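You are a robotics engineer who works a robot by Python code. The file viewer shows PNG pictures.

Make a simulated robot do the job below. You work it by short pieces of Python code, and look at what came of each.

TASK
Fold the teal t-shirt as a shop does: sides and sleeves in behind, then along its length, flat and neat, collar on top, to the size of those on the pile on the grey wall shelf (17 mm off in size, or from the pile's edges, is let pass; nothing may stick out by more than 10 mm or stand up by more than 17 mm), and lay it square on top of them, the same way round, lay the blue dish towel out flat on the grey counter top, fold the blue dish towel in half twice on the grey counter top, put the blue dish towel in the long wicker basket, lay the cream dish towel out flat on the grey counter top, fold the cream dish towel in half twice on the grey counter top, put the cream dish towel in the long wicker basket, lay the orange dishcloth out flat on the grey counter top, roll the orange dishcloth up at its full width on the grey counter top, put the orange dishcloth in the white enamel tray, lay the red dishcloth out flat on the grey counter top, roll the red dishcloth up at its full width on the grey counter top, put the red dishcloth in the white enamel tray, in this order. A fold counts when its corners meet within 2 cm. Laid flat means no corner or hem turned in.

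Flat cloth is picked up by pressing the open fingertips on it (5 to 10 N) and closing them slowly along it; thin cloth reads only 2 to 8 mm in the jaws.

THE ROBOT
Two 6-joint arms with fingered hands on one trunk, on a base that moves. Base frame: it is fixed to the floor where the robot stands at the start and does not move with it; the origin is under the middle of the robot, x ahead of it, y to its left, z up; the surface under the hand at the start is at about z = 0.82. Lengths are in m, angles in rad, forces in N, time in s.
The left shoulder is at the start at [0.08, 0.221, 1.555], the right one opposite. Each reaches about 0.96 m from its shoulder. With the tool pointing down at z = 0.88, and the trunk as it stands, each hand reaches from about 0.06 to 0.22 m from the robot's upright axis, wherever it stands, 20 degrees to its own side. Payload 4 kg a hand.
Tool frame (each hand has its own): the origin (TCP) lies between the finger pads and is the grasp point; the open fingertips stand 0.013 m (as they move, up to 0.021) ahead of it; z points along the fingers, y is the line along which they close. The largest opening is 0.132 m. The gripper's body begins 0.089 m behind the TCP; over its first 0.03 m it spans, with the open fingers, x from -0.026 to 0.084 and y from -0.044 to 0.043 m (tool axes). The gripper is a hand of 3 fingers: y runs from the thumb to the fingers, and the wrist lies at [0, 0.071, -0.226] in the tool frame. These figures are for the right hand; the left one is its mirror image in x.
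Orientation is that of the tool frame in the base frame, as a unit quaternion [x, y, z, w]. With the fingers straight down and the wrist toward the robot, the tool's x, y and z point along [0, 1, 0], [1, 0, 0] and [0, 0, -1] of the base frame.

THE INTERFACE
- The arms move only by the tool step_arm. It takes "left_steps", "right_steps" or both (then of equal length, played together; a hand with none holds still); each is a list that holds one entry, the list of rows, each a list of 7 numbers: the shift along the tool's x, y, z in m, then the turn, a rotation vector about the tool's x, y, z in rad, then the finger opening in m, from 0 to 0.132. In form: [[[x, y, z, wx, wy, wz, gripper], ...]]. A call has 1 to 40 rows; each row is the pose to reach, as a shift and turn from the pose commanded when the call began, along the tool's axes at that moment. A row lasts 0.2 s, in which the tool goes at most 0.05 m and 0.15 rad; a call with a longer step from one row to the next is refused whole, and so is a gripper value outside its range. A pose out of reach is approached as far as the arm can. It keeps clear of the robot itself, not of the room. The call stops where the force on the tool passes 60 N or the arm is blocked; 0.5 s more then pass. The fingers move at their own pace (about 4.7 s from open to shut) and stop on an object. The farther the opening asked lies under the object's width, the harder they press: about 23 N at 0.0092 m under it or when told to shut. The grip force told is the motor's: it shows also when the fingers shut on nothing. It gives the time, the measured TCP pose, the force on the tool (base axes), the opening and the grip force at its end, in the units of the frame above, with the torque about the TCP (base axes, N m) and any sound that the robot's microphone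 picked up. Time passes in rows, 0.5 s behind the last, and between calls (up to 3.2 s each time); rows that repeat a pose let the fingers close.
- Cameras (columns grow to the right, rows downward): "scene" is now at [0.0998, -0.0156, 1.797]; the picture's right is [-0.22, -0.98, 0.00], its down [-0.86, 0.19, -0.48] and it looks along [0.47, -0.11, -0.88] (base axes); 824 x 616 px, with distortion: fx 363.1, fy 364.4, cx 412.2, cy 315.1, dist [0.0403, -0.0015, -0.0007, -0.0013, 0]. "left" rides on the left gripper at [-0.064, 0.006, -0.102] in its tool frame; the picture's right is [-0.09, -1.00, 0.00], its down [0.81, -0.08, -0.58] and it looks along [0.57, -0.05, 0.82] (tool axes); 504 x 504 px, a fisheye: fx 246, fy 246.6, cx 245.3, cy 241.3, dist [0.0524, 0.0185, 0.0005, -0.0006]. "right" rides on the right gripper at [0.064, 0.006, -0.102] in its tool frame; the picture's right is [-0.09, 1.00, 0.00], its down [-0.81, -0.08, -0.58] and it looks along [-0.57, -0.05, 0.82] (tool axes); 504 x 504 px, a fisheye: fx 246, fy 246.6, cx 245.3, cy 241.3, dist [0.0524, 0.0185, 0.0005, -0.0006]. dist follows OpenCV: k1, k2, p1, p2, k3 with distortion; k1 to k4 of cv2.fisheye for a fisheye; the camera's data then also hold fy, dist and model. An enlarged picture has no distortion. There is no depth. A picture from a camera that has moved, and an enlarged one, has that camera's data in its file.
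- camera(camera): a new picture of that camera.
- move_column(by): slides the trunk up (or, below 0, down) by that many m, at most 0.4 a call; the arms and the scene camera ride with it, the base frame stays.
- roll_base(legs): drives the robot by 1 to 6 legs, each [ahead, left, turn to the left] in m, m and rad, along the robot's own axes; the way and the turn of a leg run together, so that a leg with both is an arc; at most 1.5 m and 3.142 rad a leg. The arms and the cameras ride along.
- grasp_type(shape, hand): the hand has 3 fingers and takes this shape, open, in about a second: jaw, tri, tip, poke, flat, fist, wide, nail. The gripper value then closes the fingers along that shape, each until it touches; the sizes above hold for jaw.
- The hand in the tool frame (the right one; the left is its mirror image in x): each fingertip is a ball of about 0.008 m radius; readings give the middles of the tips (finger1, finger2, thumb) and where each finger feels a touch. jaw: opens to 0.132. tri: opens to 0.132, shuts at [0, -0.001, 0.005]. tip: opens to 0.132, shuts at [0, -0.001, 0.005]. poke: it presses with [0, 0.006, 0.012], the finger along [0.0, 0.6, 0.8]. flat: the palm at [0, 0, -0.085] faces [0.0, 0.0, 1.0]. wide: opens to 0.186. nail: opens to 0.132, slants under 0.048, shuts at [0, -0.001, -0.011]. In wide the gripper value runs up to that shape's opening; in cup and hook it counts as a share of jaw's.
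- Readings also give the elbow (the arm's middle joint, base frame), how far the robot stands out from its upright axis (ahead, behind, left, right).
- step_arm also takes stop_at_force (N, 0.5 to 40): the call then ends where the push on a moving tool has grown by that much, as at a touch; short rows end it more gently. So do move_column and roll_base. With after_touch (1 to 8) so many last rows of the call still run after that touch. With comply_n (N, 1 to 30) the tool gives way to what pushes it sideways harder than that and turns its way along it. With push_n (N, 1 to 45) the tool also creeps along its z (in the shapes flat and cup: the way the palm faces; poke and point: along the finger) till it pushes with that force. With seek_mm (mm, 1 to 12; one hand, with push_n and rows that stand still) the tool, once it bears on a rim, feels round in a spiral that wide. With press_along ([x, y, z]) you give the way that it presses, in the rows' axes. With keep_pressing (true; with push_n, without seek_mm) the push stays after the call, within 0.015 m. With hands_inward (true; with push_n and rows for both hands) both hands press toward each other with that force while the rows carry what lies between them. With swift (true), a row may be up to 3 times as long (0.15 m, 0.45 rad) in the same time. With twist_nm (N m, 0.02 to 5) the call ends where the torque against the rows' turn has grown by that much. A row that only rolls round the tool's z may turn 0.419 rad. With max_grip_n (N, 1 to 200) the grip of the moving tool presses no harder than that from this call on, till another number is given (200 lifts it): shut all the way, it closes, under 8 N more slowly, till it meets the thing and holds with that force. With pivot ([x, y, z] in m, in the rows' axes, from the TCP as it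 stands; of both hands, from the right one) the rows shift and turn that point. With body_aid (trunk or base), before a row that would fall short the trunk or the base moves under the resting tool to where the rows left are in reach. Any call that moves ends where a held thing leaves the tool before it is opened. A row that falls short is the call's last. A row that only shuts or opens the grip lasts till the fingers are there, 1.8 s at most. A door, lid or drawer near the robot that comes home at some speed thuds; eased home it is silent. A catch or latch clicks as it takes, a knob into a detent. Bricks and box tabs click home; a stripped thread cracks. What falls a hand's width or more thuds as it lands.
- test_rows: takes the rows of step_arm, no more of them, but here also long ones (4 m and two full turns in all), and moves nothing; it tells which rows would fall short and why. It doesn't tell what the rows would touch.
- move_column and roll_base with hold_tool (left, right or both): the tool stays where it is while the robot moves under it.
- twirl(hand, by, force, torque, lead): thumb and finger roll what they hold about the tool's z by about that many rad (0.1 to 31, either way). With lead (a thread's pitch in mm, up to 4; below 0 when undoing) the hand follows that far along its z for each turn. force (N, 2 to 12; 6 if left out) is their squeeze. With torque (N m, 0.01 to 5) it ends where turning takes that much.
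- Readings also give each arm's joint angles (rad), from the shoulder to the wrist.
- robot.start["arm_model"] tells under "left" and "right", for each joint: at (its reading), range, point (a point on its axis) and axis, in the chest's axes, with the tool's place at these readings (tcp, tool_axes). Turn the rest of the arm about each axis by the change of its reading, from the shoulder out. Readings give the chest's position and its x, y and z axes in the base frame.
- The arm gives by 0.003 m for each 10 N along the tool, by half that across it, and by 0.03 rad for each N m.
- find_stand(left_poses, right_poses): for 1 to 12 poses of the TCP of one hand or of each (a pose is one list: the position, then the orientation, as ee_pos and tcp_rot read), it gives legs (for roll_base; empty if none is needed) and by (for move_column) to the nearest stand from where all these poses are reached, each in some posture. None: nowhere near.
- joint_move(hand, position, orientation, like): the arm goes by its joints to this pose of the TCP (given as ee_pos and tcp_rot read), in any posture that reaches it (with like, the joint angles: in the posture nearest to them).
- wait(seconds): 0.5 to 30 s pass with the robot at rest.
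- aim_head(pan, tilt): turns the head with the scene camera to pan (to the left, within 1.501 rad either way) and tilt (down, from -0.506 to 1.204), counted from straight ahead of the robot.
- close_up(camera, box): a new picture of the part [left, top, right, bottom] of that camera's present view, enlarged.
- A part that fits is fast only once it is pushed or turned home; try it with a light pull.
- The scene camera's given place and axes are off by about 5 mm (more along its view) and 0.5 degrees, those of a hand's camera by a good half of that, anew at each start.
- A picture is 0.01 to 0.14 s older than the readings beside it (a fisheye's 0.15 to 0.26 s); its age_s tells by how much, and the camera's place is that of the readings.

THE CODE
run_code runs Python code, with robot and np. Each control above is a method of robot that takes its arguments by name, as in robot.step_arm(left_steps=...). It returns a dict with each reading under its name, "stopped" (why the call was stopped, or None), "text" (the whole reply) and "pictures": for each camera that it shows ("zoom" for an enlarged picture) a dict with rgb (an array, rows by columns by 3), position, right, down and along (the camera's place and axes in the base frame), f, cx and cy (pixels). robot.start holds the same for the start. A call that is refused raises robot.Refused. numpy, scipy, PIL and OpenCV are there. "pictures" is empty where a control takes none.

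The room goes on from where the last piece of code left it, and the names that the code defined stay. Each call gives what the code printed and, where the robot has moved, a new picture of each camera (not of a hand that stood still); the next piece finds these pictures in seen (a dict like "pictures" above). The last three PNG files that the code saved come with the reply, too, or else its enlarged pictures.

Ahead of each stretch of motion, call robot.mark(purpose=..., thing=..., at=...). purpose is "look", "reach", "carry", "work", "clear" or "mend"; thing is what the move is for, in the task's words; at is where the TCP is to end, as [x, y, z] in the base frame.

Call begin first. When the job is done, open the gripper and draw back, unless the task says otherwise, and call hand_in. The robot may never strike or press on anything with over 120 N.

Request:
begin()

```text
The code runs in /workdir/runs/start0.
time: 0.0
left_ee_pos: [0.4831, 0.2206, 0.9447]
left_tcp_rot: [0.685, 0.685, 0.175, 0.175]
left_ft_force: [0.0, 0.0, 0.0]
left_wrist_torque: [0.0, 0.0, 0.0]
left_gripper_width: 0.1318
left_grasp_force: 0.1
left_shape: jaw
left_fingertips: [[-0.0116, 0.0739, 0.0048], [0.012, 0.074, 0.0046], [0.0001, -0.075, 0.0044]]
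left_joint angles: [0.0, -0.073, 0.0, 1.752, 0.0, -1.876, 0.0]
left_elbow: [0.09, 0.221, 1.178]
right_ee_pos: [0.5684, -0.3991, 0.9425]
right_tcp_rot: [0.707, 0.707, -0.001, -0.001]
right_ft_force: [0.0, 0.0, 0.0]
right_wrist_torque: [0.0, 0.0, 0.0]
right_gripper_width: 0.1318
right_grasp_force: 0.1
right_shape: jaw
right_fingertips: [[0.0116, 0.0738, 0.0051], [-0.0131, 0.0742, 0.0047], [-0.0002, -0.0745, 0.0048]]
right_joint angles: [0.309, 0.654, 0.0, 0.698, -0.22, -2.018, -0.335]
right_elbow: [0.326, -0.299, 1.281]
trunk travel left (down, up): [-0.808, 0.032]
robot x, y, heading: [0.0012, -0.0004, -0.0]
stands out: [0.7, 0.29, 0.29, 0.45]
chest position: [0.0039, -0.0008, 1.555]
chest axes: [[1.0, 0.0, -0.0025], [0.0, 1.0, 0.0005], [0.0025, -0.0005, 1.0]]
head pan, tilt: [-0.222, 1.068]
at 0 s; pictures: scene, right, left
```

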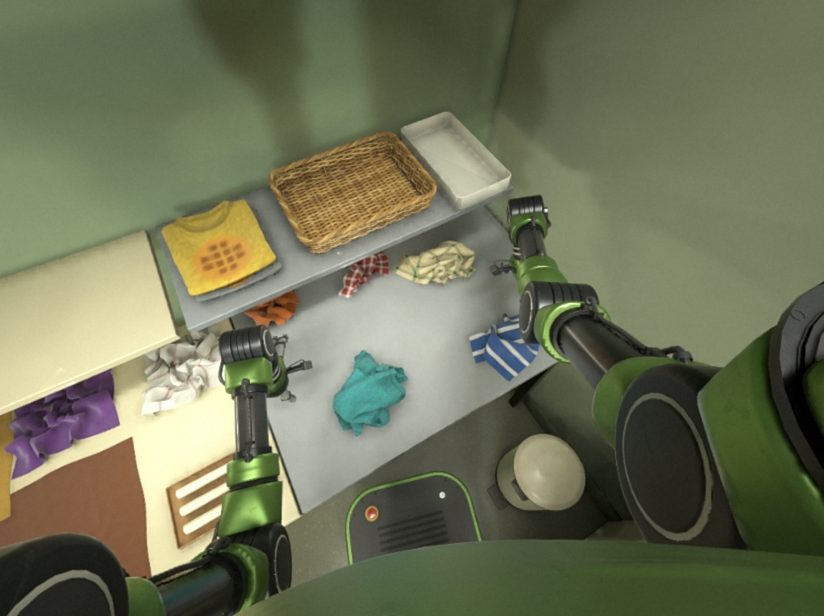

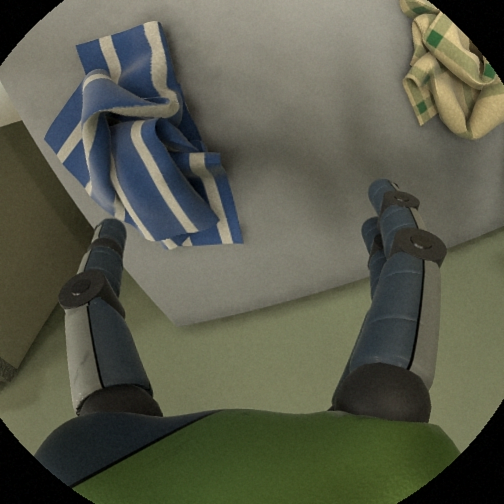

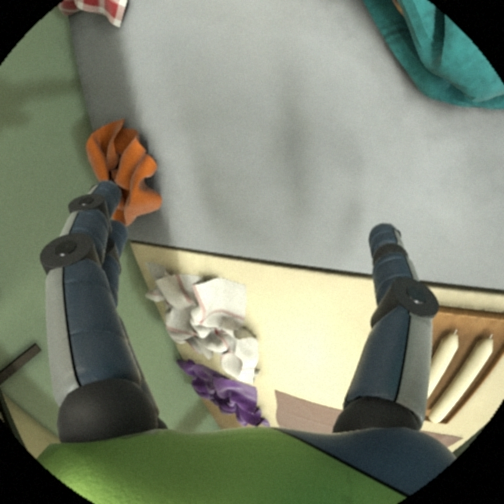

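```python
import json, os, time
print(robot.start.keys())
for k,v in robot.start.items():
    if k=='pictures':
        for c,p in v.items():
            print(c,{a:(b if a!='rgb' else b.shape) for a,b in p.items()})
    elif k!='text': print(k,v)
print(os.getcwd(), os.listdir('.'))
```

```text
dict_keys(['stopped', 'text', 'time', 'left_ee_pos', 'left_tcp_rot', 'left_ft_force', 'left_wrist_torque', 'left_gripper_width', 'left_grasp_force', 'left_shape', 'left_fingertips', 'left_joint angles', 'left_elbow', 'right_ee_pos', 'right_tcp_rot', 'right_ft_force', 'right_wrist_torque', 'right_gripper_width', 'right_grasp_force', 'right_shape', 'right_fingertips', 'right_joint angles', 'right_elbow', 'trunk travel left (down, up)', 'robot x, y, heading', 'stands out', 'chest position', 'chest axes', 'head pan, tilt', 'pictures', 'arm_model'])
stopped None
time 0.0
left_ee_pos [0.4831, 0.2206, 0.9447]
left_tcp_rot [0.685, 0.685, 0.175, 0.175]
left_ft_force [0.0, 0.0, 0.0]
left_wrist_torque [0.0, 0.0, 0.0]
left_gripper_width 0.1318
left_grasp_force 0.1
left_shape jaw
left_fingertips [[-0.0116, 0.0739, 0.0048], [0.012, 0.074, 0.0046], [0.0001, -0.075, 0.0044]]
left_joint angles [0.0, -0.073, 0.0, 1.752, 0.0, -1.876, 0.0]
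left_elbow [0.09, 0.221, 1.178]
right_ee_pos [0.5684, -0.3991, 0.9425]
right_tcp_rot [0.707, 0.707, -0.001, -0.001]
right_ft_force [0.0, 0.0, 0.0]
right_wrist_torque [0.0, 0.0, 0.0]
right_gripper_width 0.1318
right_grasp_force 0.1
right_shape jaw
right_fingertips [[0.0116, 0.0738, 0.0051], [-0.0131, 0.0742, 0.0047], [-0.0002, -0.0745, 0.0048]]
right_joint angles [0.309, 0.654, 0.0, 0.698, -0.22, -2.018, -0.335]
right_elbow [0.326, -0.299, 1.281]
trunk travel left (down, up) [-0.808, 0.032]
robot x, y, heading [0.0012, -0.0004, -0.0]
stands out [0.7, 0.29, 0.29, 0.45]
chest position [0.0039, -0.0008, 1.555]
chest axes [[1.0, 0.0, -0.0025], [0.0, 1.0, 0.0005], [0.0025, -0.0005, 1.0]]
head pan, tilt [-0.222, 1.068]
scene {'position': array([ 0.0998, -0.0156,  1.797 ]), 'right': array([-2.196e-01, -9.756e-01,  1.000e-04]), 'down': array([-0.8561,  0.1927, -0.4795]), 'along': array([ 0.4677, -0.1053, -0.8776]), 'f': 363.1, 'cx': 412.2, 'cy': 315.1, 'fy': 364.4, 'dist': array([ 0.0403, -0.0015, -0.0007, -0.0013,  0.    ]), 'model': 'radial', 'age_s': 0.018, 'rgb': (616, 824, 3)}
right {'position': array([ 0.5738, -0.3359,  1.0439]), 'right': array([ 0.9957, -0.0924, -0.0018]), 'down': array([-0.0745, -0.8141,  0.5758]), 'along': array([-0.0548, -0.5732, -0.8175]), 'f': 246.0, 'cx': 245.3, 'cy': 241.3, 'fy': 246.6, 'dist': array([ 0.0524,  0.0185,  0.0005, -0.0006]), 'model': 'fisheye', 'age_s': 0.19, 'rgb': (504, 504, 3)}
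left {'position': array([0.4403, 0.1563, 1.0368]), 'right': array([-0.8741, -0.0934, -0.4766]), 'down': array([-0.3424,  0.8144,  0.4684]), 'along': array([ 0.3444,  0.5728, -0.7439]), 'f': 246.0, 'cx': 245.3, 'cy': 241.3, 'fy': 246.6, 'dist': array([ 0.0524,  0.0185,  0.0005, -0.0006]), 'model': 'fisheye', 'age_s': 0.217, 'rgb': (504, 504, 3)}
arm_model {'left': {'at': [0.00035, -0.07383, 0.0, 1.75301, -0.00017, -1.87605, 0.00035], 'range': [[-1.8675, 1.8675], [-1.15192, 2.16421], [0.0, 0.0], [0.03491, 2.56563], [-2.86234, 2.86234], [-2.00713, 2.00713], [-3.00197, 3.00197]], 'point': [[0.0758, 0.2217, 0.1038], [0.0761, 0.2216, 0.0002], [0.0681, 0.2215, -0.112], [0.0873, 0.2214, -0.3765], [0.2002, 0.2215, -0.4021], [0.4314, 0.2216, -0.3763], [0.4179, 0.2215, -0.445]], 'axis': [[-0.0025, 0.0005, 1.0], [0.0004, -1.0, 0.0005], [0.0, 0.0, 0.0], [0.0004, -1.0, 0.0005], [-0.9938, -0.0004, -0.1108], [0.0004, -1.0, 0.0003], [0.193, 0.0004, 0.9812]], 'slides': [False, False, False, False, False, False, False], 'tcp': [0.4784, 0.2215, -0.608], 'tool_axes': [[-0.0007, 1.0, -0.0002], [0.8757, 0.0008, 0.4829], [0.4829, 0.0001, -0.8757]]}, 'right': {'at': [0.30892, 0.6552, 0.0, 0.69761, -0.21904, -2.0169, -0.33563], 'range': [[-1.8675, 1.8675], [-1.15192, 2.16421], [0.0, 0.0], [0.03491, 2.56563], [-2.86234, 2.86234], [-2.00713, 2.00713], [-3.00197, 3.00197]], 'point': [[0.0758, -0.22, 0.104], [0.0761, -0.2201, 0.0004], [0.1416, -0.2409, -0.0886], [0.3231, -0.2988, -0.2731], [0.4172, -0.3288, -0.3336], [0.6337, -0.3979, -0.3833], [0.5888, -0.398, -0.4371]], 'axis': [[0.0025, -0.0005, -1.0], [-0.3041, -0.9526, -0.0003], [0.0, 0.0, 0.0], [-0.3041, -0.9526, -0.0003], [0.9306, -0.297, -0.2138], [-0.2526, -0.9441, 0.212], [-0.6405, -0.0011, -0.768]], 'slides': [False, False, False, False, False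, False, False], 'tcp': [0.5637, -0.3982, -0.6092], 'tool_axes': [[-0.0004, 1.0, -0.0011], [1.0, 0.0005, 0.003], [0.003, -0.0011, -1.0]]}}
/workdir/runs/start0 ['now.json', '.link', '.new', '.mark', '.shown', 'printed.txt', 'pics']
at 0 s; pictures: none, as the robot has not moved
```

```python
helpers = r'''
import numpy as np, cv2, time
from PIL import Image, ImageDraw
from scipy.spatial.transform import Rotation as Rot, Slerp
np.set_printoptions(precision=4, suppress=True, linewidth=160)
def K_of(p):
    return np.array([[p['f'],0,p['cx']],[0,p.get('fy',p['f']),p['cy']],[0,0,1.]])
def R_of(p):
    R=np.array([p['right'],p['down'],p['along']],float)
    U,s,Vt=np.linalg.svd(R); return U@Vt
def rays(p,uv):
    uv=np.atleast_2d(np.array(uv,float)).reshape(-1,1,2)
    K=K_of(p); m=p.get('model',None); d=p.get('dist',None)
    if m=='fisheye': n=cv2.fisheye.undistortPoints(uv,K,np.array(d,float))
    elif d is not None and np.any(d): n=cv2.undistortPoints(uv,K,np.array(d,float))
    else: n=cv2.undistortPoints(uv,K,np.zeros(5))
    n=n.reshape(-1,2); v=np.c_[n,np.ones(len(n))]@R_of(p)
    return v/np.linalg.norm(v,axis=1,keepdims=True)
def onz(p,uv,z):
    v=rays(p,uv); o=np.array(p['position'],float)
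    t=(z-o[2])/v[:,2]; r=o+v*t[:,None]
    return r[0] if np.ndim(uv)==1 else r
def proj(p,X):
    one=np.ndim(X)==1
    X=np.atleast_2d(np.array(X,float)); c=(X-np.array(p['position']))@R_of(p).T
    K=K_of(p); m=p.get('model',None); d=p.get('dist',None)
    if m=='fisheye':
        r=np.hypot(c[:,0],c[:,1])+1e-12; th=np.arctan2(r,c[:,2]); t2=th*th
        td=th*(1+d[0]*t2+d[1]*t2**2+d[2]*t2**3+d[3]*t2**4)
        x=td*c[:,0]/r; y=td*c[:,1]/r
    else:
        zz=np.maximum(c[:,2],1e-3)
        x=c[:,0]/zz; y=c[:,1]/zz
        if d is not None and np.any(d):
            r2=x*x+y*y; k=1+d[0]*r2+d[1]*r2**2+d[4]*r2**3
            x,y=x*k+2*d[2]*x*y+d[3]*(r2+2*x*x), y*k+d[2]*(r2+2*y*y)+2*d[3]*x*y
    r=np.c_[K[0,0]*x+K[0,2],K[1,1]*y+K[1,2]]
    return r[0] if one else r
def tri(obs):
    A=np.zeros((3,3)); b=np.zeros(3)
    for p,uv in obs:
        v=rays(p,uv)[0]; M=np.eye(3)-np.outer(v,v); A+=M; b+=M@np.array(p['position'])
    X=np.linalg.solve(A,b)
    res=[np.linalg.norm(np.cross(rays(p,uv)[0],X-np.array(p['position']))) for p,uv in obs]
    return X,np.array(res)
def ortho(p,xr,yr,z,ppm=1500,grid=0.05,name=None,marks=None,ticks=True,gain=1.0):
    # top view: up = +x, left = +y
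    W=int((yr[1]-yr[0])*ppm); H=int((xr[1]-xr[0])*ppm)
    ys=yr[1]-(np.arange(W)+.5)/ppm; xs=xr[1]-(np.arange(H)+.5)/ppm
    X,Y=np.meshgrid(xs,ys,indexing='ij')
    uv=proj(p,np.c_[X.ravel(),Y.ravel(),np.full(X.size,z)]).reshape(H,W,2).astype(np.float32)
    im=cv2.remap(np.ascontiguousarray(p['rgb']),uv[...,0],uv[...,1],cv2.INTER_CUBIC)
    if gain!=1.0: im=np.clip(im.astype(float)*gain,0,255).astype(np.uint8)
    raw=im.copy()
    if name:
        I=Image.fromarray(im); D=ImageDraw.Draw(I,'RGBA')
        if grid:
            for x in np.arange(np.ceil(xr[0]/grid-1e-6)*grid,xr[1],grid):
                v=(xr[1]-x)*ppm; D.line([(0,v),(W,v)],fill=(255,255,255,60)); D.text((2,v-11),'%.2f'%x,fill=(255,255,0,255))
            for y in np.arange(np.ceil(yr[0]/grid-1e-6)*grid,yr[1],grid):
                u=(yr[1]-y)*ppm; D.line([(u,0),(u,H)],fill=(255,255,255,60)); D.text((u+2,2),'%.2f'%y,fill=(255,255,0,255))
        if marks is not None:
            for m in marks:
                u=(yr[1]-m[1])*ppm; v=(xr[1]-m[0])*ppm; D.ellipse([u-3,v-3,u+3,v+3],outline=(255,0,0,255))
        I.save(name)
    return raw
def save(p,name,s=1):
    im=p['rgb'] if isinstance(p,dict) else p
    if s!=1: im=cv2.resize(im,None,fx=s,fy=s,interpolation=cv2.INTER_CUBIC)
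    Image.fromarray(im).save(name)
'''
open('/workdir/helpers.py','w').write(helpers)
exec(helpers)
S0=robot.start['pictures']['scene']; R0=robot.start['pictures']['right']; L0=robot.start['pictures']['left']
def zoom(box,cam='scene'):
    return robot.close_up(camera=cam,box=[int(round(b)) for b in box])['pictures']['zoom']
Zpile=zoom([150,180,300,320]); save(Zpile,'a.png')
Zshirt=zoom([310,335,430,450]); save(Zshirt,'b.png')
ortho(S0,(0.2,1.0),(-0.6,0.5),0.82,1000,name='c.png')
print({k:v for k,v in Zpile.items() if k!='rgb'},Zpile['rgb'].shape)
```

```text
{'position': array([ 0.0998, -0.0156,  1.797 ]), 'right': array([-0.2196, -0.9756,  0.0001]), 'down': array([-0.8561,  0.1927, -0.4795]), 'along': array([ 0.4677, -0.1053, -0.8776]), 'f': 1613.2, 'cx': 1228.0, 'cy': 591.5, 'age_s': 0.018} (613, 824, 3)
at 0 s; pictures: a.png, b.png, c.png
```

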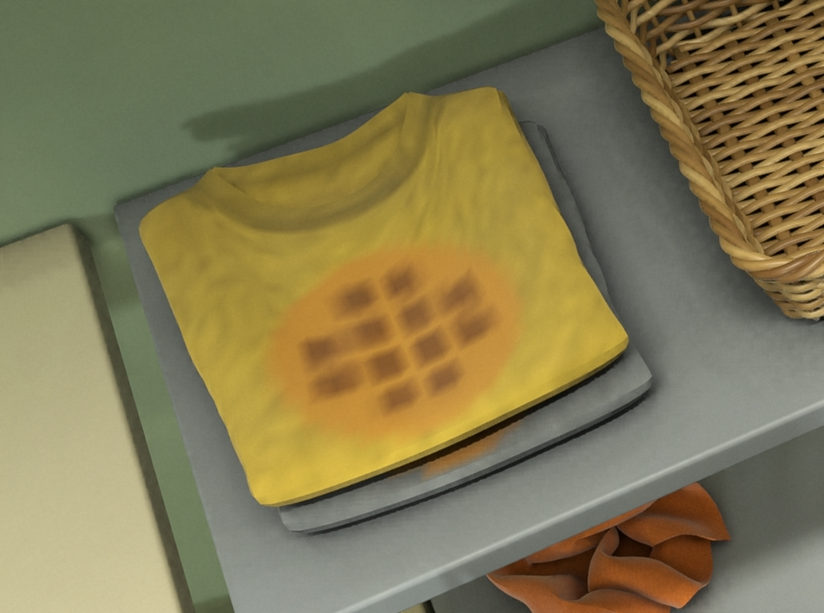

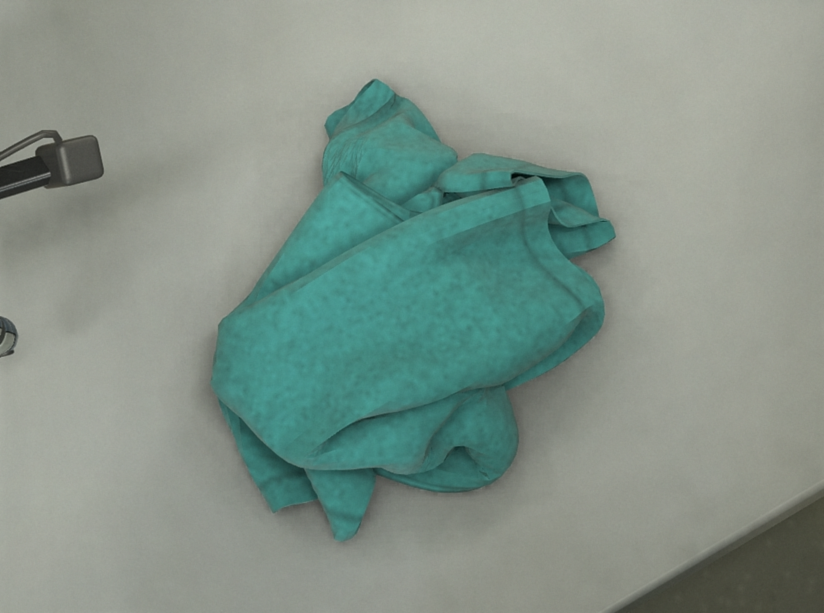

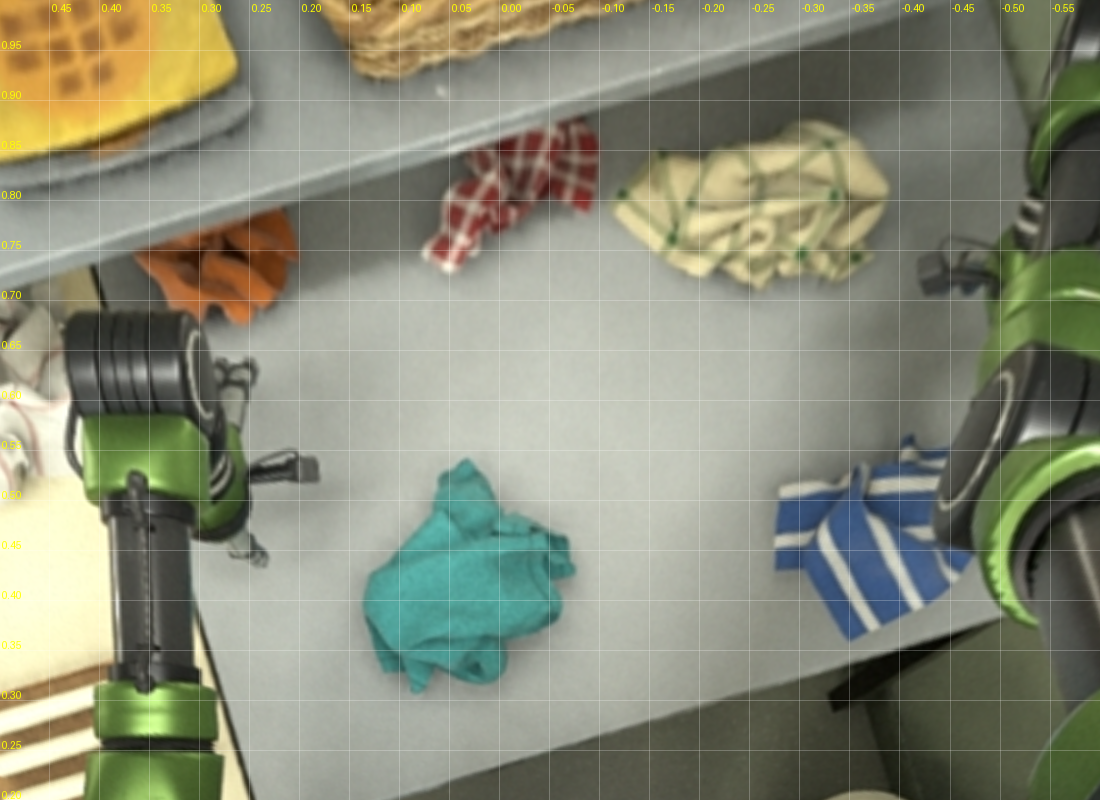

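```python
ortho(S0,(-0.3,1.3),(-0.9,0.9),0.82,650,grid=0.1,name='a.png')
Z=zoom([250,90,540,290]); save(Z,'b.png')
Z2=zoom([280,400,620,600]); save(Z2,'c.png')
```

```text
at 0 s; pictures: a.png, b.png, c.png
```

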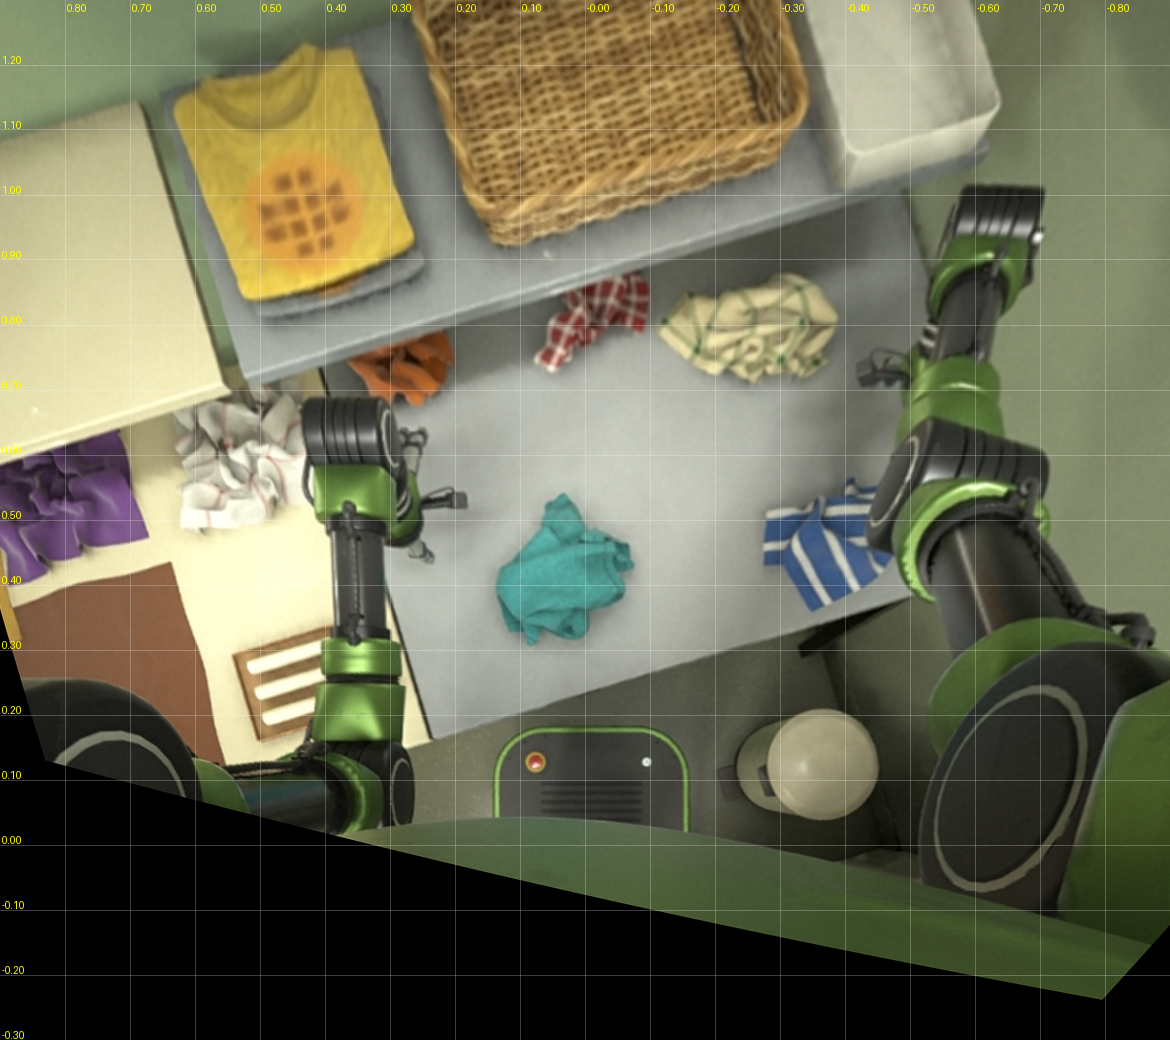

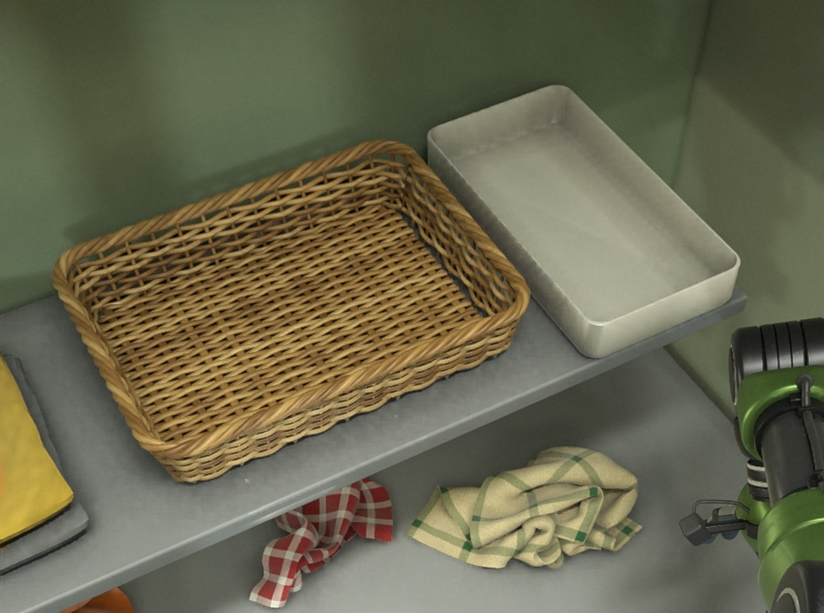

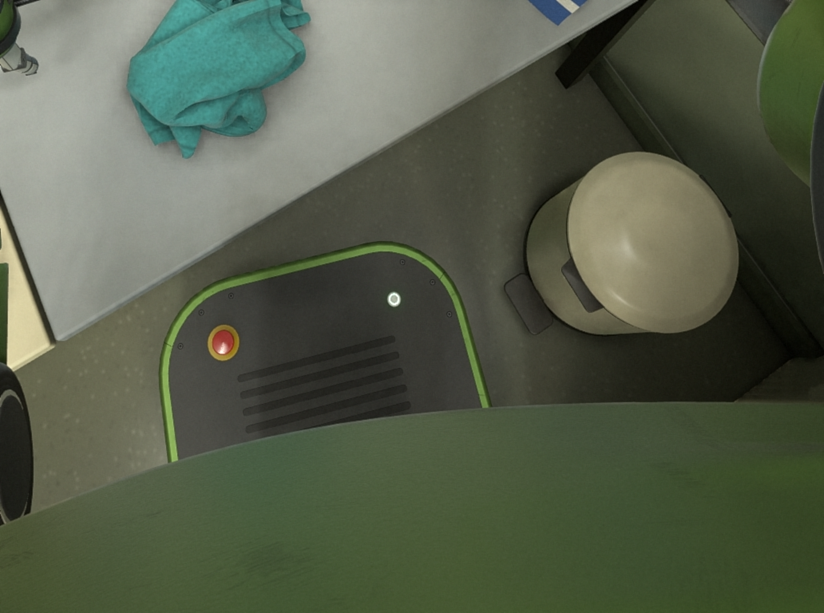

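```python
ortho(R0,(0.2,1.1),(-0.8,0.1),0.82,900,name='a.png')
ortho(L0,(0.1,1.0),(-0.1,0.8),0.82,900,name='b.png')
print('front left corner',onz(Z2,[59,341],0.82),'front edge',onz(Z2,[630,3],0.82))
print('right cam corner',onz(R0,[176,325],0.82),onz(R0,[503,226],0.82),onz(R0,[90,228],0.82))
print('left cam',onz(L0,[131,242],0.82),onz(L0,[70,10],0.82),onz(L0,[500,290],0.82))
print('right edge scene',onz(Z,[667,349],0.82),onz(Z,[735,425],0.82))
# blue towel corners in both cams
Zb=zoom([455,300,555,390]); save(Zb,'c.png')
```

```text
front left corner [0.1627 0.2301 0.82  ] front edge [ 0.3638 -0.4403  0.82  ]
right cam corner [ 0.4351 -0.6433  0.82  ] [ 0.9445 -0.5002  0.82  ] [ 0.3745 -0.4564  0.82  ]
left cam [0.7721 0.4221 0.82  ] [0.886  0.0255 0.82  ] [0.2676 0.2655 0.82  ]
right edge scene [ 1.0013 -0.4905  0.82  ] [ 0.8626 -0.532   0.82  ]
at 0 s; pictures: a.png, b.png, c.png
```

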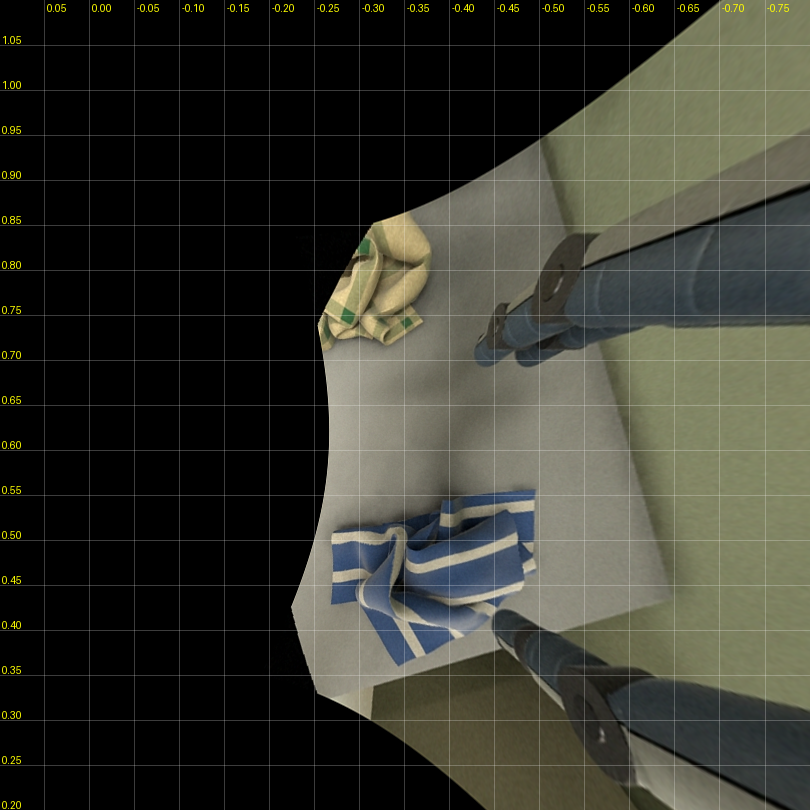

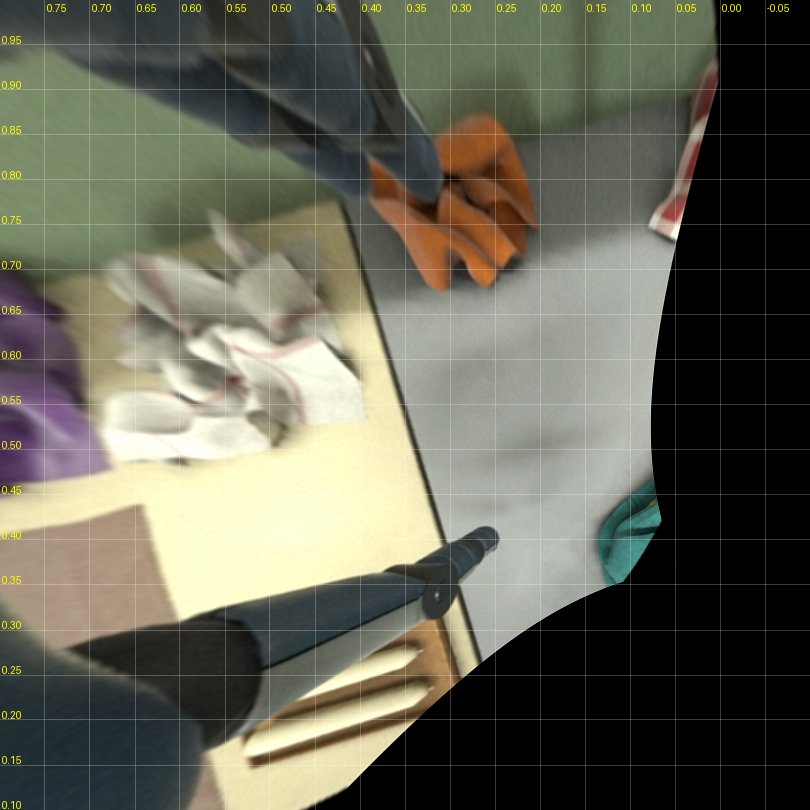

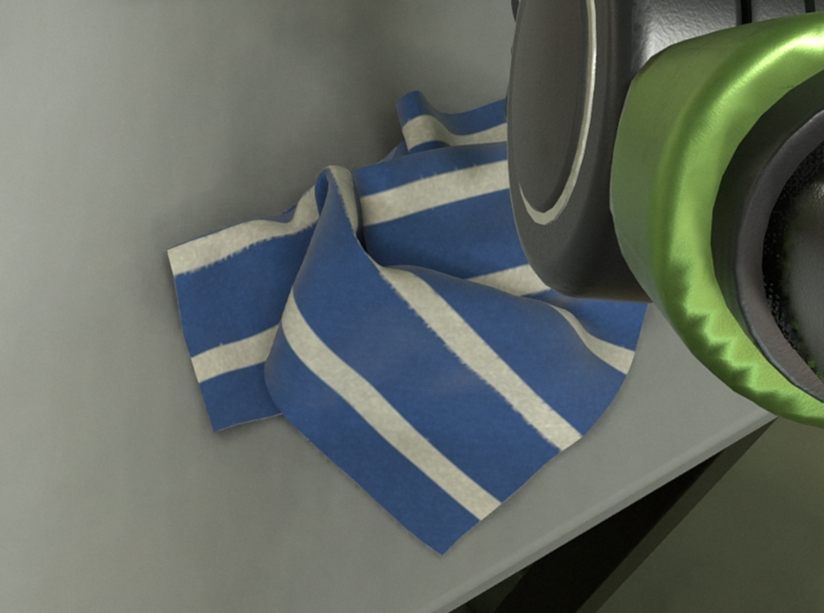

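```python
kin = r'''
AM=robot.start['arm_model']
ACT=[0,1,3,4,5,6]
def _rod(a,t):
    K=np.array([[0,-a[2],a[1]],[a[2],0,-a[0]],[-a[1],a[0],0]])
    return np.eye(3)+np.sin(t)*K+(1-np.cos(t))*K@K
ARM={}
for h in ('left','right'):
    m=AM[h]; ax=np.array(m['axis'],float); n=np.linalg.norm(ax,axis=1); n[n==0]=1
    T=np.array(m['tool_axes'],float).T; U_,s_,V_=np.linalg.svd(T)
    ARM[h]=dict(at=np.array(m['at']),rng=np.array(m['range']),pt=np.array(m['point']),ax=ax/n[:,None],tcp=np.array(m['tcp']),R=U_@V_)
def fk(h,q,full=False):
    A=ARM[h]; R=np.eye(3); t=np.zeros(3); P=[];W=[]
    for i in range(7):
        p=R@A['pt'][i]+t; w=R@A['ax'][i]; P.append(p); W.append(w)
        if i==2: continue
        Q=_rod(w,q[i]-A['at'][i]); R=Q@R; t=Q@(t-p)+p
    x=R@A['tcp']+t; Rt=R@A['R']
    return (x,Rt,np.array(P),np.array(W)) if full else (x,Rt)
def ik(h,x,Rt,q0,it=60,clip=True):
    q=np.array(q0,float); A=ARM[h]
    for k in range(it):
        p,R,P,W=fk(h,q,True)
        e=np.r_[x-p,0.3*Rot.from_matrix(Rt@R.T).as_rotvec()]
        if np.linalg.norm(e)<1e-4: break
        J=np.r_[np.cross(W[ACT],p-P[ACT]).T,0.3*W[ACT].T]
        dq=J.T@np.linalg.solve(J@J.T+1e-4*np.eye(6),e)
        s=np.abs(dq).max()
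        if s>0.4: dq*=0.4/s
        q[ACT]+=dq
        if clip: q=np.clip(q,A['rng'][:,0],A['rng'][:,1])
    return q,np.linalg.norm(e)
def margin(h,q):
    r=ARM[h]['rng'][ACT]; return np.minimum(q[ACT]-r[:,0],r[:,1]-q[ACT]).min()
def toolR(psi,lean=0.,lean_dir=0.):
    # psi: heading of tool +y (thumb->fingers), deg; lean: fingers swung toward heading lean_dir, deg
    a=np.radians(psi); y=np.array([np.cos(a),np.sin(a),0]); z=np.array([0,0,-1.]); R=np.c_[np.cross(y,z),y,z]
    b=np.radians(lean_dir); d=np.array([np.cos(b),np.sin(b),0]); ax=np.cross(z,d)
    return _rod(ax,np.radians(lean))@R
'''
open('/workdir/kin.py','w').write(kin); exec(kin)
TH=np.radians(17.0); RC=_rod(np.array([0,0,1.]),TH)   # counter axes in base frame
for nm,P in dict(fl=[0.1627,0.2301,.82],fe=[0.3638,-0.4403,.82],fr=[0.4351,-0.6433,.82],bl=[0.7721,0.4221,.82],b2=[0.886,0.0255,.82],re=[1.0013,-0.4905,.82],re2=[0.8626,-0.532,.82]).items(): print(nm,RC.T@np.array(P))
for z in (1.12,1.15,1.17,1.19):
    print(z,'shelf back-left',RC.T@onz(Zpile,[117,205],z),'front',RC.T@onz(Zpile,[600,505],z),'front right',RC.T@onz(Z,[746,297],z))
for z in (0.3,0.4): print('bin',z,[RC.T@onz(Z2,uv,z) for uv in ([567,240],[738,250],[640,152],[660,333])])
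print('pedal',[RC.T@onz(Z2,uv,0.03) for uv in ([504,285],[533,335])],'leg',RC.T@onz(Z2,[565,85],0.0),'skirt',RC.T@onz(Z2,[790,355],0.0),RC.T@onz(Z2,[590,72],0.0))
for z in (0.2,0.3): print('base',z,[onz(Z2,uv,z) for uv in ([280,268],[162,400],[485,400])])
qR=np.array(robot.start['right_joint angles']); qL=np.array(robot.start['left_joint angles'])
print(fk('left',qL,True)[2]); 
```

```text
fl [0.2229 0.1725 0.82  ]
fe [ 0.2192 -0.5274  0.82  ]
fr [ 0.228  -0.7424  0.82  ]
bl [0.8618 0.1779 0.82  ]
b2 [ 0.8547 -0.2347  0.82  ]
re [ 0.8141 -0.7618  0.82  ]
re2 [ 0.6694 -0.761   0.82  ]
1.12 shelf back-left [0.9254 0.1837 1.12  ] front [0.6076 0.0174 1.12  ] front right [ 0.6094 -0.6418  1.12  ]
1.15 shelf back-left [0.8884 0.1736 1.15  ] front [0.5847 0.0147 1.15  ] front right [ 0.5864 -0.6153  1.15  ]
1.17 shelf back-left [0.8638 0.1669 1.17  ] front [0.5694 0.0129 1.17  ] front right [ 0.5711 -0.5977  1.17  ]
1.19 shelf back-left [0.8391 0.1602 1.19  ] front [0.5542 0.0111 1.19  ] front right [ 0.5558 -0.58    1.19  ]
bin 0.3 [array([ 0.0314, -0.4514,  0.3   ]), array([-0.1115, -0.673 ,  0.3   ]), array([ 0.079 , -0.6358,  0.3   ]), array([-0.1402, -0.4935,  0.3   ])]
bin 0.4 [array([ 0.0353, -0.4242,  0.4   ]), array([-0.0979, -0.631 ,  0.4   ]), array([ 0.0798, -0.5963,  0.4   ]), array([-0.1247, -0.4635,  0.4   ])]
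pedal [array([ 0.0166, -0.3807,  0.03  ]), array([-0.0738, -0.3788,  0.03  ])] leg [ 0.255  -0.7071  0.    ] skirt [-0.3271 -0.7608  0.    ] [ 0.2511 -0.7676  0.    ]
base 0.2 [array([0.2292, 0.0241, 0.2   ]), array([0.0873, 0.238 , 0.2   ]), array([-0.0219, -0.247 ,  0.2   ])]
base 0.3 [array([0.2211, 0.0216, 0.3   ]), array([0.0881, 0.2221, 0.3   ]), array([-0.0143, -0.2325,  0.3   ])]
[[ 0.0758  0.2217  0.1038]
 [ 0.0761  0.2216  0.0002]
 [ 0.0682  0.2215 -0.112 ]
 [ 0.0876  0.2214 -0.3765]
 [ 0.2005  0.2215 -0.4021]
 [ 0.4317  0.2215 -0.3764]
 [ 0.4182  0.2214 -0.4451]]
at 0 s; pictures: none, as the robot has not moved
```

```python
def seed(h,x,Rt,tries=6):
    s=1 if h=='left' else -1
    best=None
    for q5 in (0,0.9,-0.9,1.8,-1.8):
      for q7 in (0,1.5,-1.5,2.6,-2.6):
        q0=np.array([0,0.4,0,1.2,q5,-1.1,q7])
        q,e=ik(h,x,Rt,q0,it=30)
        if e<1e-3 and q[5]<0:
            return q
    return None
for H in (1.555,1.42):
  for psi in (0,-45,-90,-135,-180):
    print('H',H,'psi',psi)
    for y in (0.1,-0.15,-0.4):
        s=''
        for d in (0.35,0.5,0.65,0.8):
            q=seed('right',np.array([d,y,0.83-H]),toolR(psi))
            s+= '   ----------------------------------' if q is None else '   '+' '.join('%5.2f'%a for a in q[ACT])
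        print('  y%5.2f'%y,s)
```

```text
H 1.555 psi 0
  y 0.10    -0.75  0.35  0.84  0.46 -1.73  0.70   ----------------------------------   ----------------------------------   ----------------------------------
  y-0.15    -0.20 -0.02  1.33  0.14 -2.00  0.21   -0.14  0.49  0.61  0.09 -1.80  0.13   ----------------------------------   ----------------------------------
  y-0.40     0.48  0.08  1.21 -0.32 -1.92 -0.49   ----------------------------------   ----------------------------------   ----------------------------------
H 1.555 psi -45
  y 0.10    -0.70  0.18  1.08  0.71 -1.40  1.31   ----------------------------------   ----------------------------------   ----------------------------------
  y-0.15    -0.06 -0.10  1.41  0.52 -1.79  0.84   -0.04  0.37  0.81  0.50 -1.68  0.76   ----------------------------------   ----------------------------------
  y-0.40     0.62  0.11  1.18  0.12 -1.98  0.18   ----------------------------------   ----------------------------------   ----------------------------------
H 1.555 psi -90
  y 0.10    -0.74  0.03  1.27  0.65 -0.90  2.01   -0.53  0.45  0.68  0.78 -0.90  1.67   ----------------------------------   ----------------------------------
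  y-0.15     0.00 -0.23  1.53  0.72 -1.37  1.40    0.00  0.19  1.07  0.72 -1.34  1.37   ----------------------------------   ----------------------------------
  y-0.40     0.74  0.03  1.27  0.51 -1.79  0.82    0.53  0.45  0.68  0.59 -1.54  0.89   ----------------------------------   ----------------------------------
H 1.555 psi -135
  y 0.10    -0.88 -0.02  1.33 -0.10 -0.62 -2.98   -0.63  0.32  0.89  0.20 -0.53  2.84   ----------------------------------   ----------------------------------
  y-0.15    -0.09 -0.35  1.63  0.61 -0.81  2.13   -0.05  0.04  1.26  0.61 -0.85  2.10   ----------------------------------   ----------------------------------
  y-0.40     0.80 -0.10  1.42  0.71 -1.39  1.39    0.55  0.24  1.00  0.74 -1.18  1.53   ----------------------------------   ----------------------------------
H 1.555 psi -180
  y 0.10    -1.01  0.06  1.24 -0.70 -1.01 -1.84   -0.74  0.38  0.79 -0.69 -0.75 -1.99   ----------------------------------   ----------------------------------
  y-0.15    -0.33 -0.37  1.65 -0.36 -0.63 -2.58   -0.20  0.00  1.31 -0.21 -0.63 -2.82   -0.14  0.54  0.52 -0.24 -0.38 -2.81   ----------------------------------
  y-0.40     0.73 -0.23  1.54  0.61 -0.84  2.11    0.47  0.11  1.18  0.47 -0.70  2.40   ----------------------------------   ----------------------------------
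H 1.42 psi 0
  y 0.10    ----------------------------------   -0.58  0.65  0.77  0.40 -2.00  0.63   ----------------------------------   ----------------------------------
  y-0.15    ----------------------------------   ----------------------------------   ----------------------------------   ----------------------------------
  y-0.40    ----------------------------------   ----------------------------------   ----------------------------------   ----------------------------------
H 1.42 psi -45
  y 0.10    -0.70  0.10  1.59  0.71 -1.72  1.58   -0.52  0.47  1.07  0.68 -1.72  1.35   ----------------------------------   ----------------------------------
  y-0.15    ----------------------------------   ----------------------------------   ----------------------------------   ----------------------------------
  y-0.40    ----------------------------------   ----------------------------------   ----------------------------------   ----------------------------------
H 1.42 psi -90
  y 0.10    -0.74 -0.03  1.74  0.53 -1.24  2.26   -0.53  0.30  1.33  0.62 -1.28  2.03   ----------------------------------   ----------------------------------
  y-0.15     0.00 -0.29  1.99  0.70 -1.67  1.65    0.00  0.11  1.58  0.70 -1.66  1.65    0.00  0.58  0.89  0.70 -1.49  1.51   ----------------------------------
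  y-0.40    ----------------------------------    0.53  0.30  1.32  0.64 -1.95  1.18   ----------------------------------   ----------------------------------
H 1.42 psi -135
  y 0.10    ----------------------------------   -0.63  0.21  1.45  0.12 -0.97  2.95   -0.48  0.65  0.77  0.29 -0.77  2.69   ----------------------------------
  y-0.15    -0.09 -0.43  2.08  0.47 -1.13  2.36   -0.05 -0.02  1.73  0.48 -1.20  2.35   -0.04  0.40  1.18  0.52 -1.09  2.27   ----------------------------------
  y-0.40     0.80 -0.16  1.88  0.70 -1.69  1.65    0.55  0.15  1.53  0.68 -1.51  1.82    0.41  0.57  0.90  0.68 -1.26  1.80   ----------------------------------
H 1.42 psi -180
  y 0.10    -1.01 -0.01  1.72 -0.59 -1.34 -2.11   -0.74  0.26  1.39 -0.49 -1.14 -2.31   -0.57  0.68  0.71 -0.48 -0.84 -2.35   ----------------------------------
  y-0.15    -0.33 -0.45  2.10 -0.25 -1.00 -2.74   -0.20 -0.06  1.77 -0.15 -1.03 -2.91   -0.14  0.35  1.25 -0.11 -0.92 -2.97   ----------------------------------
  y-0.40     0.73 -0.30  1.99  0.48 -1.18  2.35    0.47  0.04  1.67  0.34 -1.09  2.61    0.34  0.43  1.13  0.28 -0.91  2.70   ----------------------------------
at 0 s; pictures: none, as the robot has not moved
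```

```python
def enh(im,gain=1.0,clip=3.0):
    lab=cv2.cvtColor(im,cv2.COLOR_RGB2LAB); lab[...,0]=cv2.createCLAHE(clip,(4,4)).apply(lab[...,0]); return cv2.cvtColor(lab,cv2.COLOR_LAB2RGB)
Za=zoom([328,346,412,438]); save(enh(Za['rgb']),'a.png',1.6)
print(Za['rgb'].shape,Za['f'])
save(enh(L0['rgb'][0:140,340:504]),'b.png',5)
```

```text
(613, 824, 3) 2438.1
at 0 s; pictures: a.png, b.png
```

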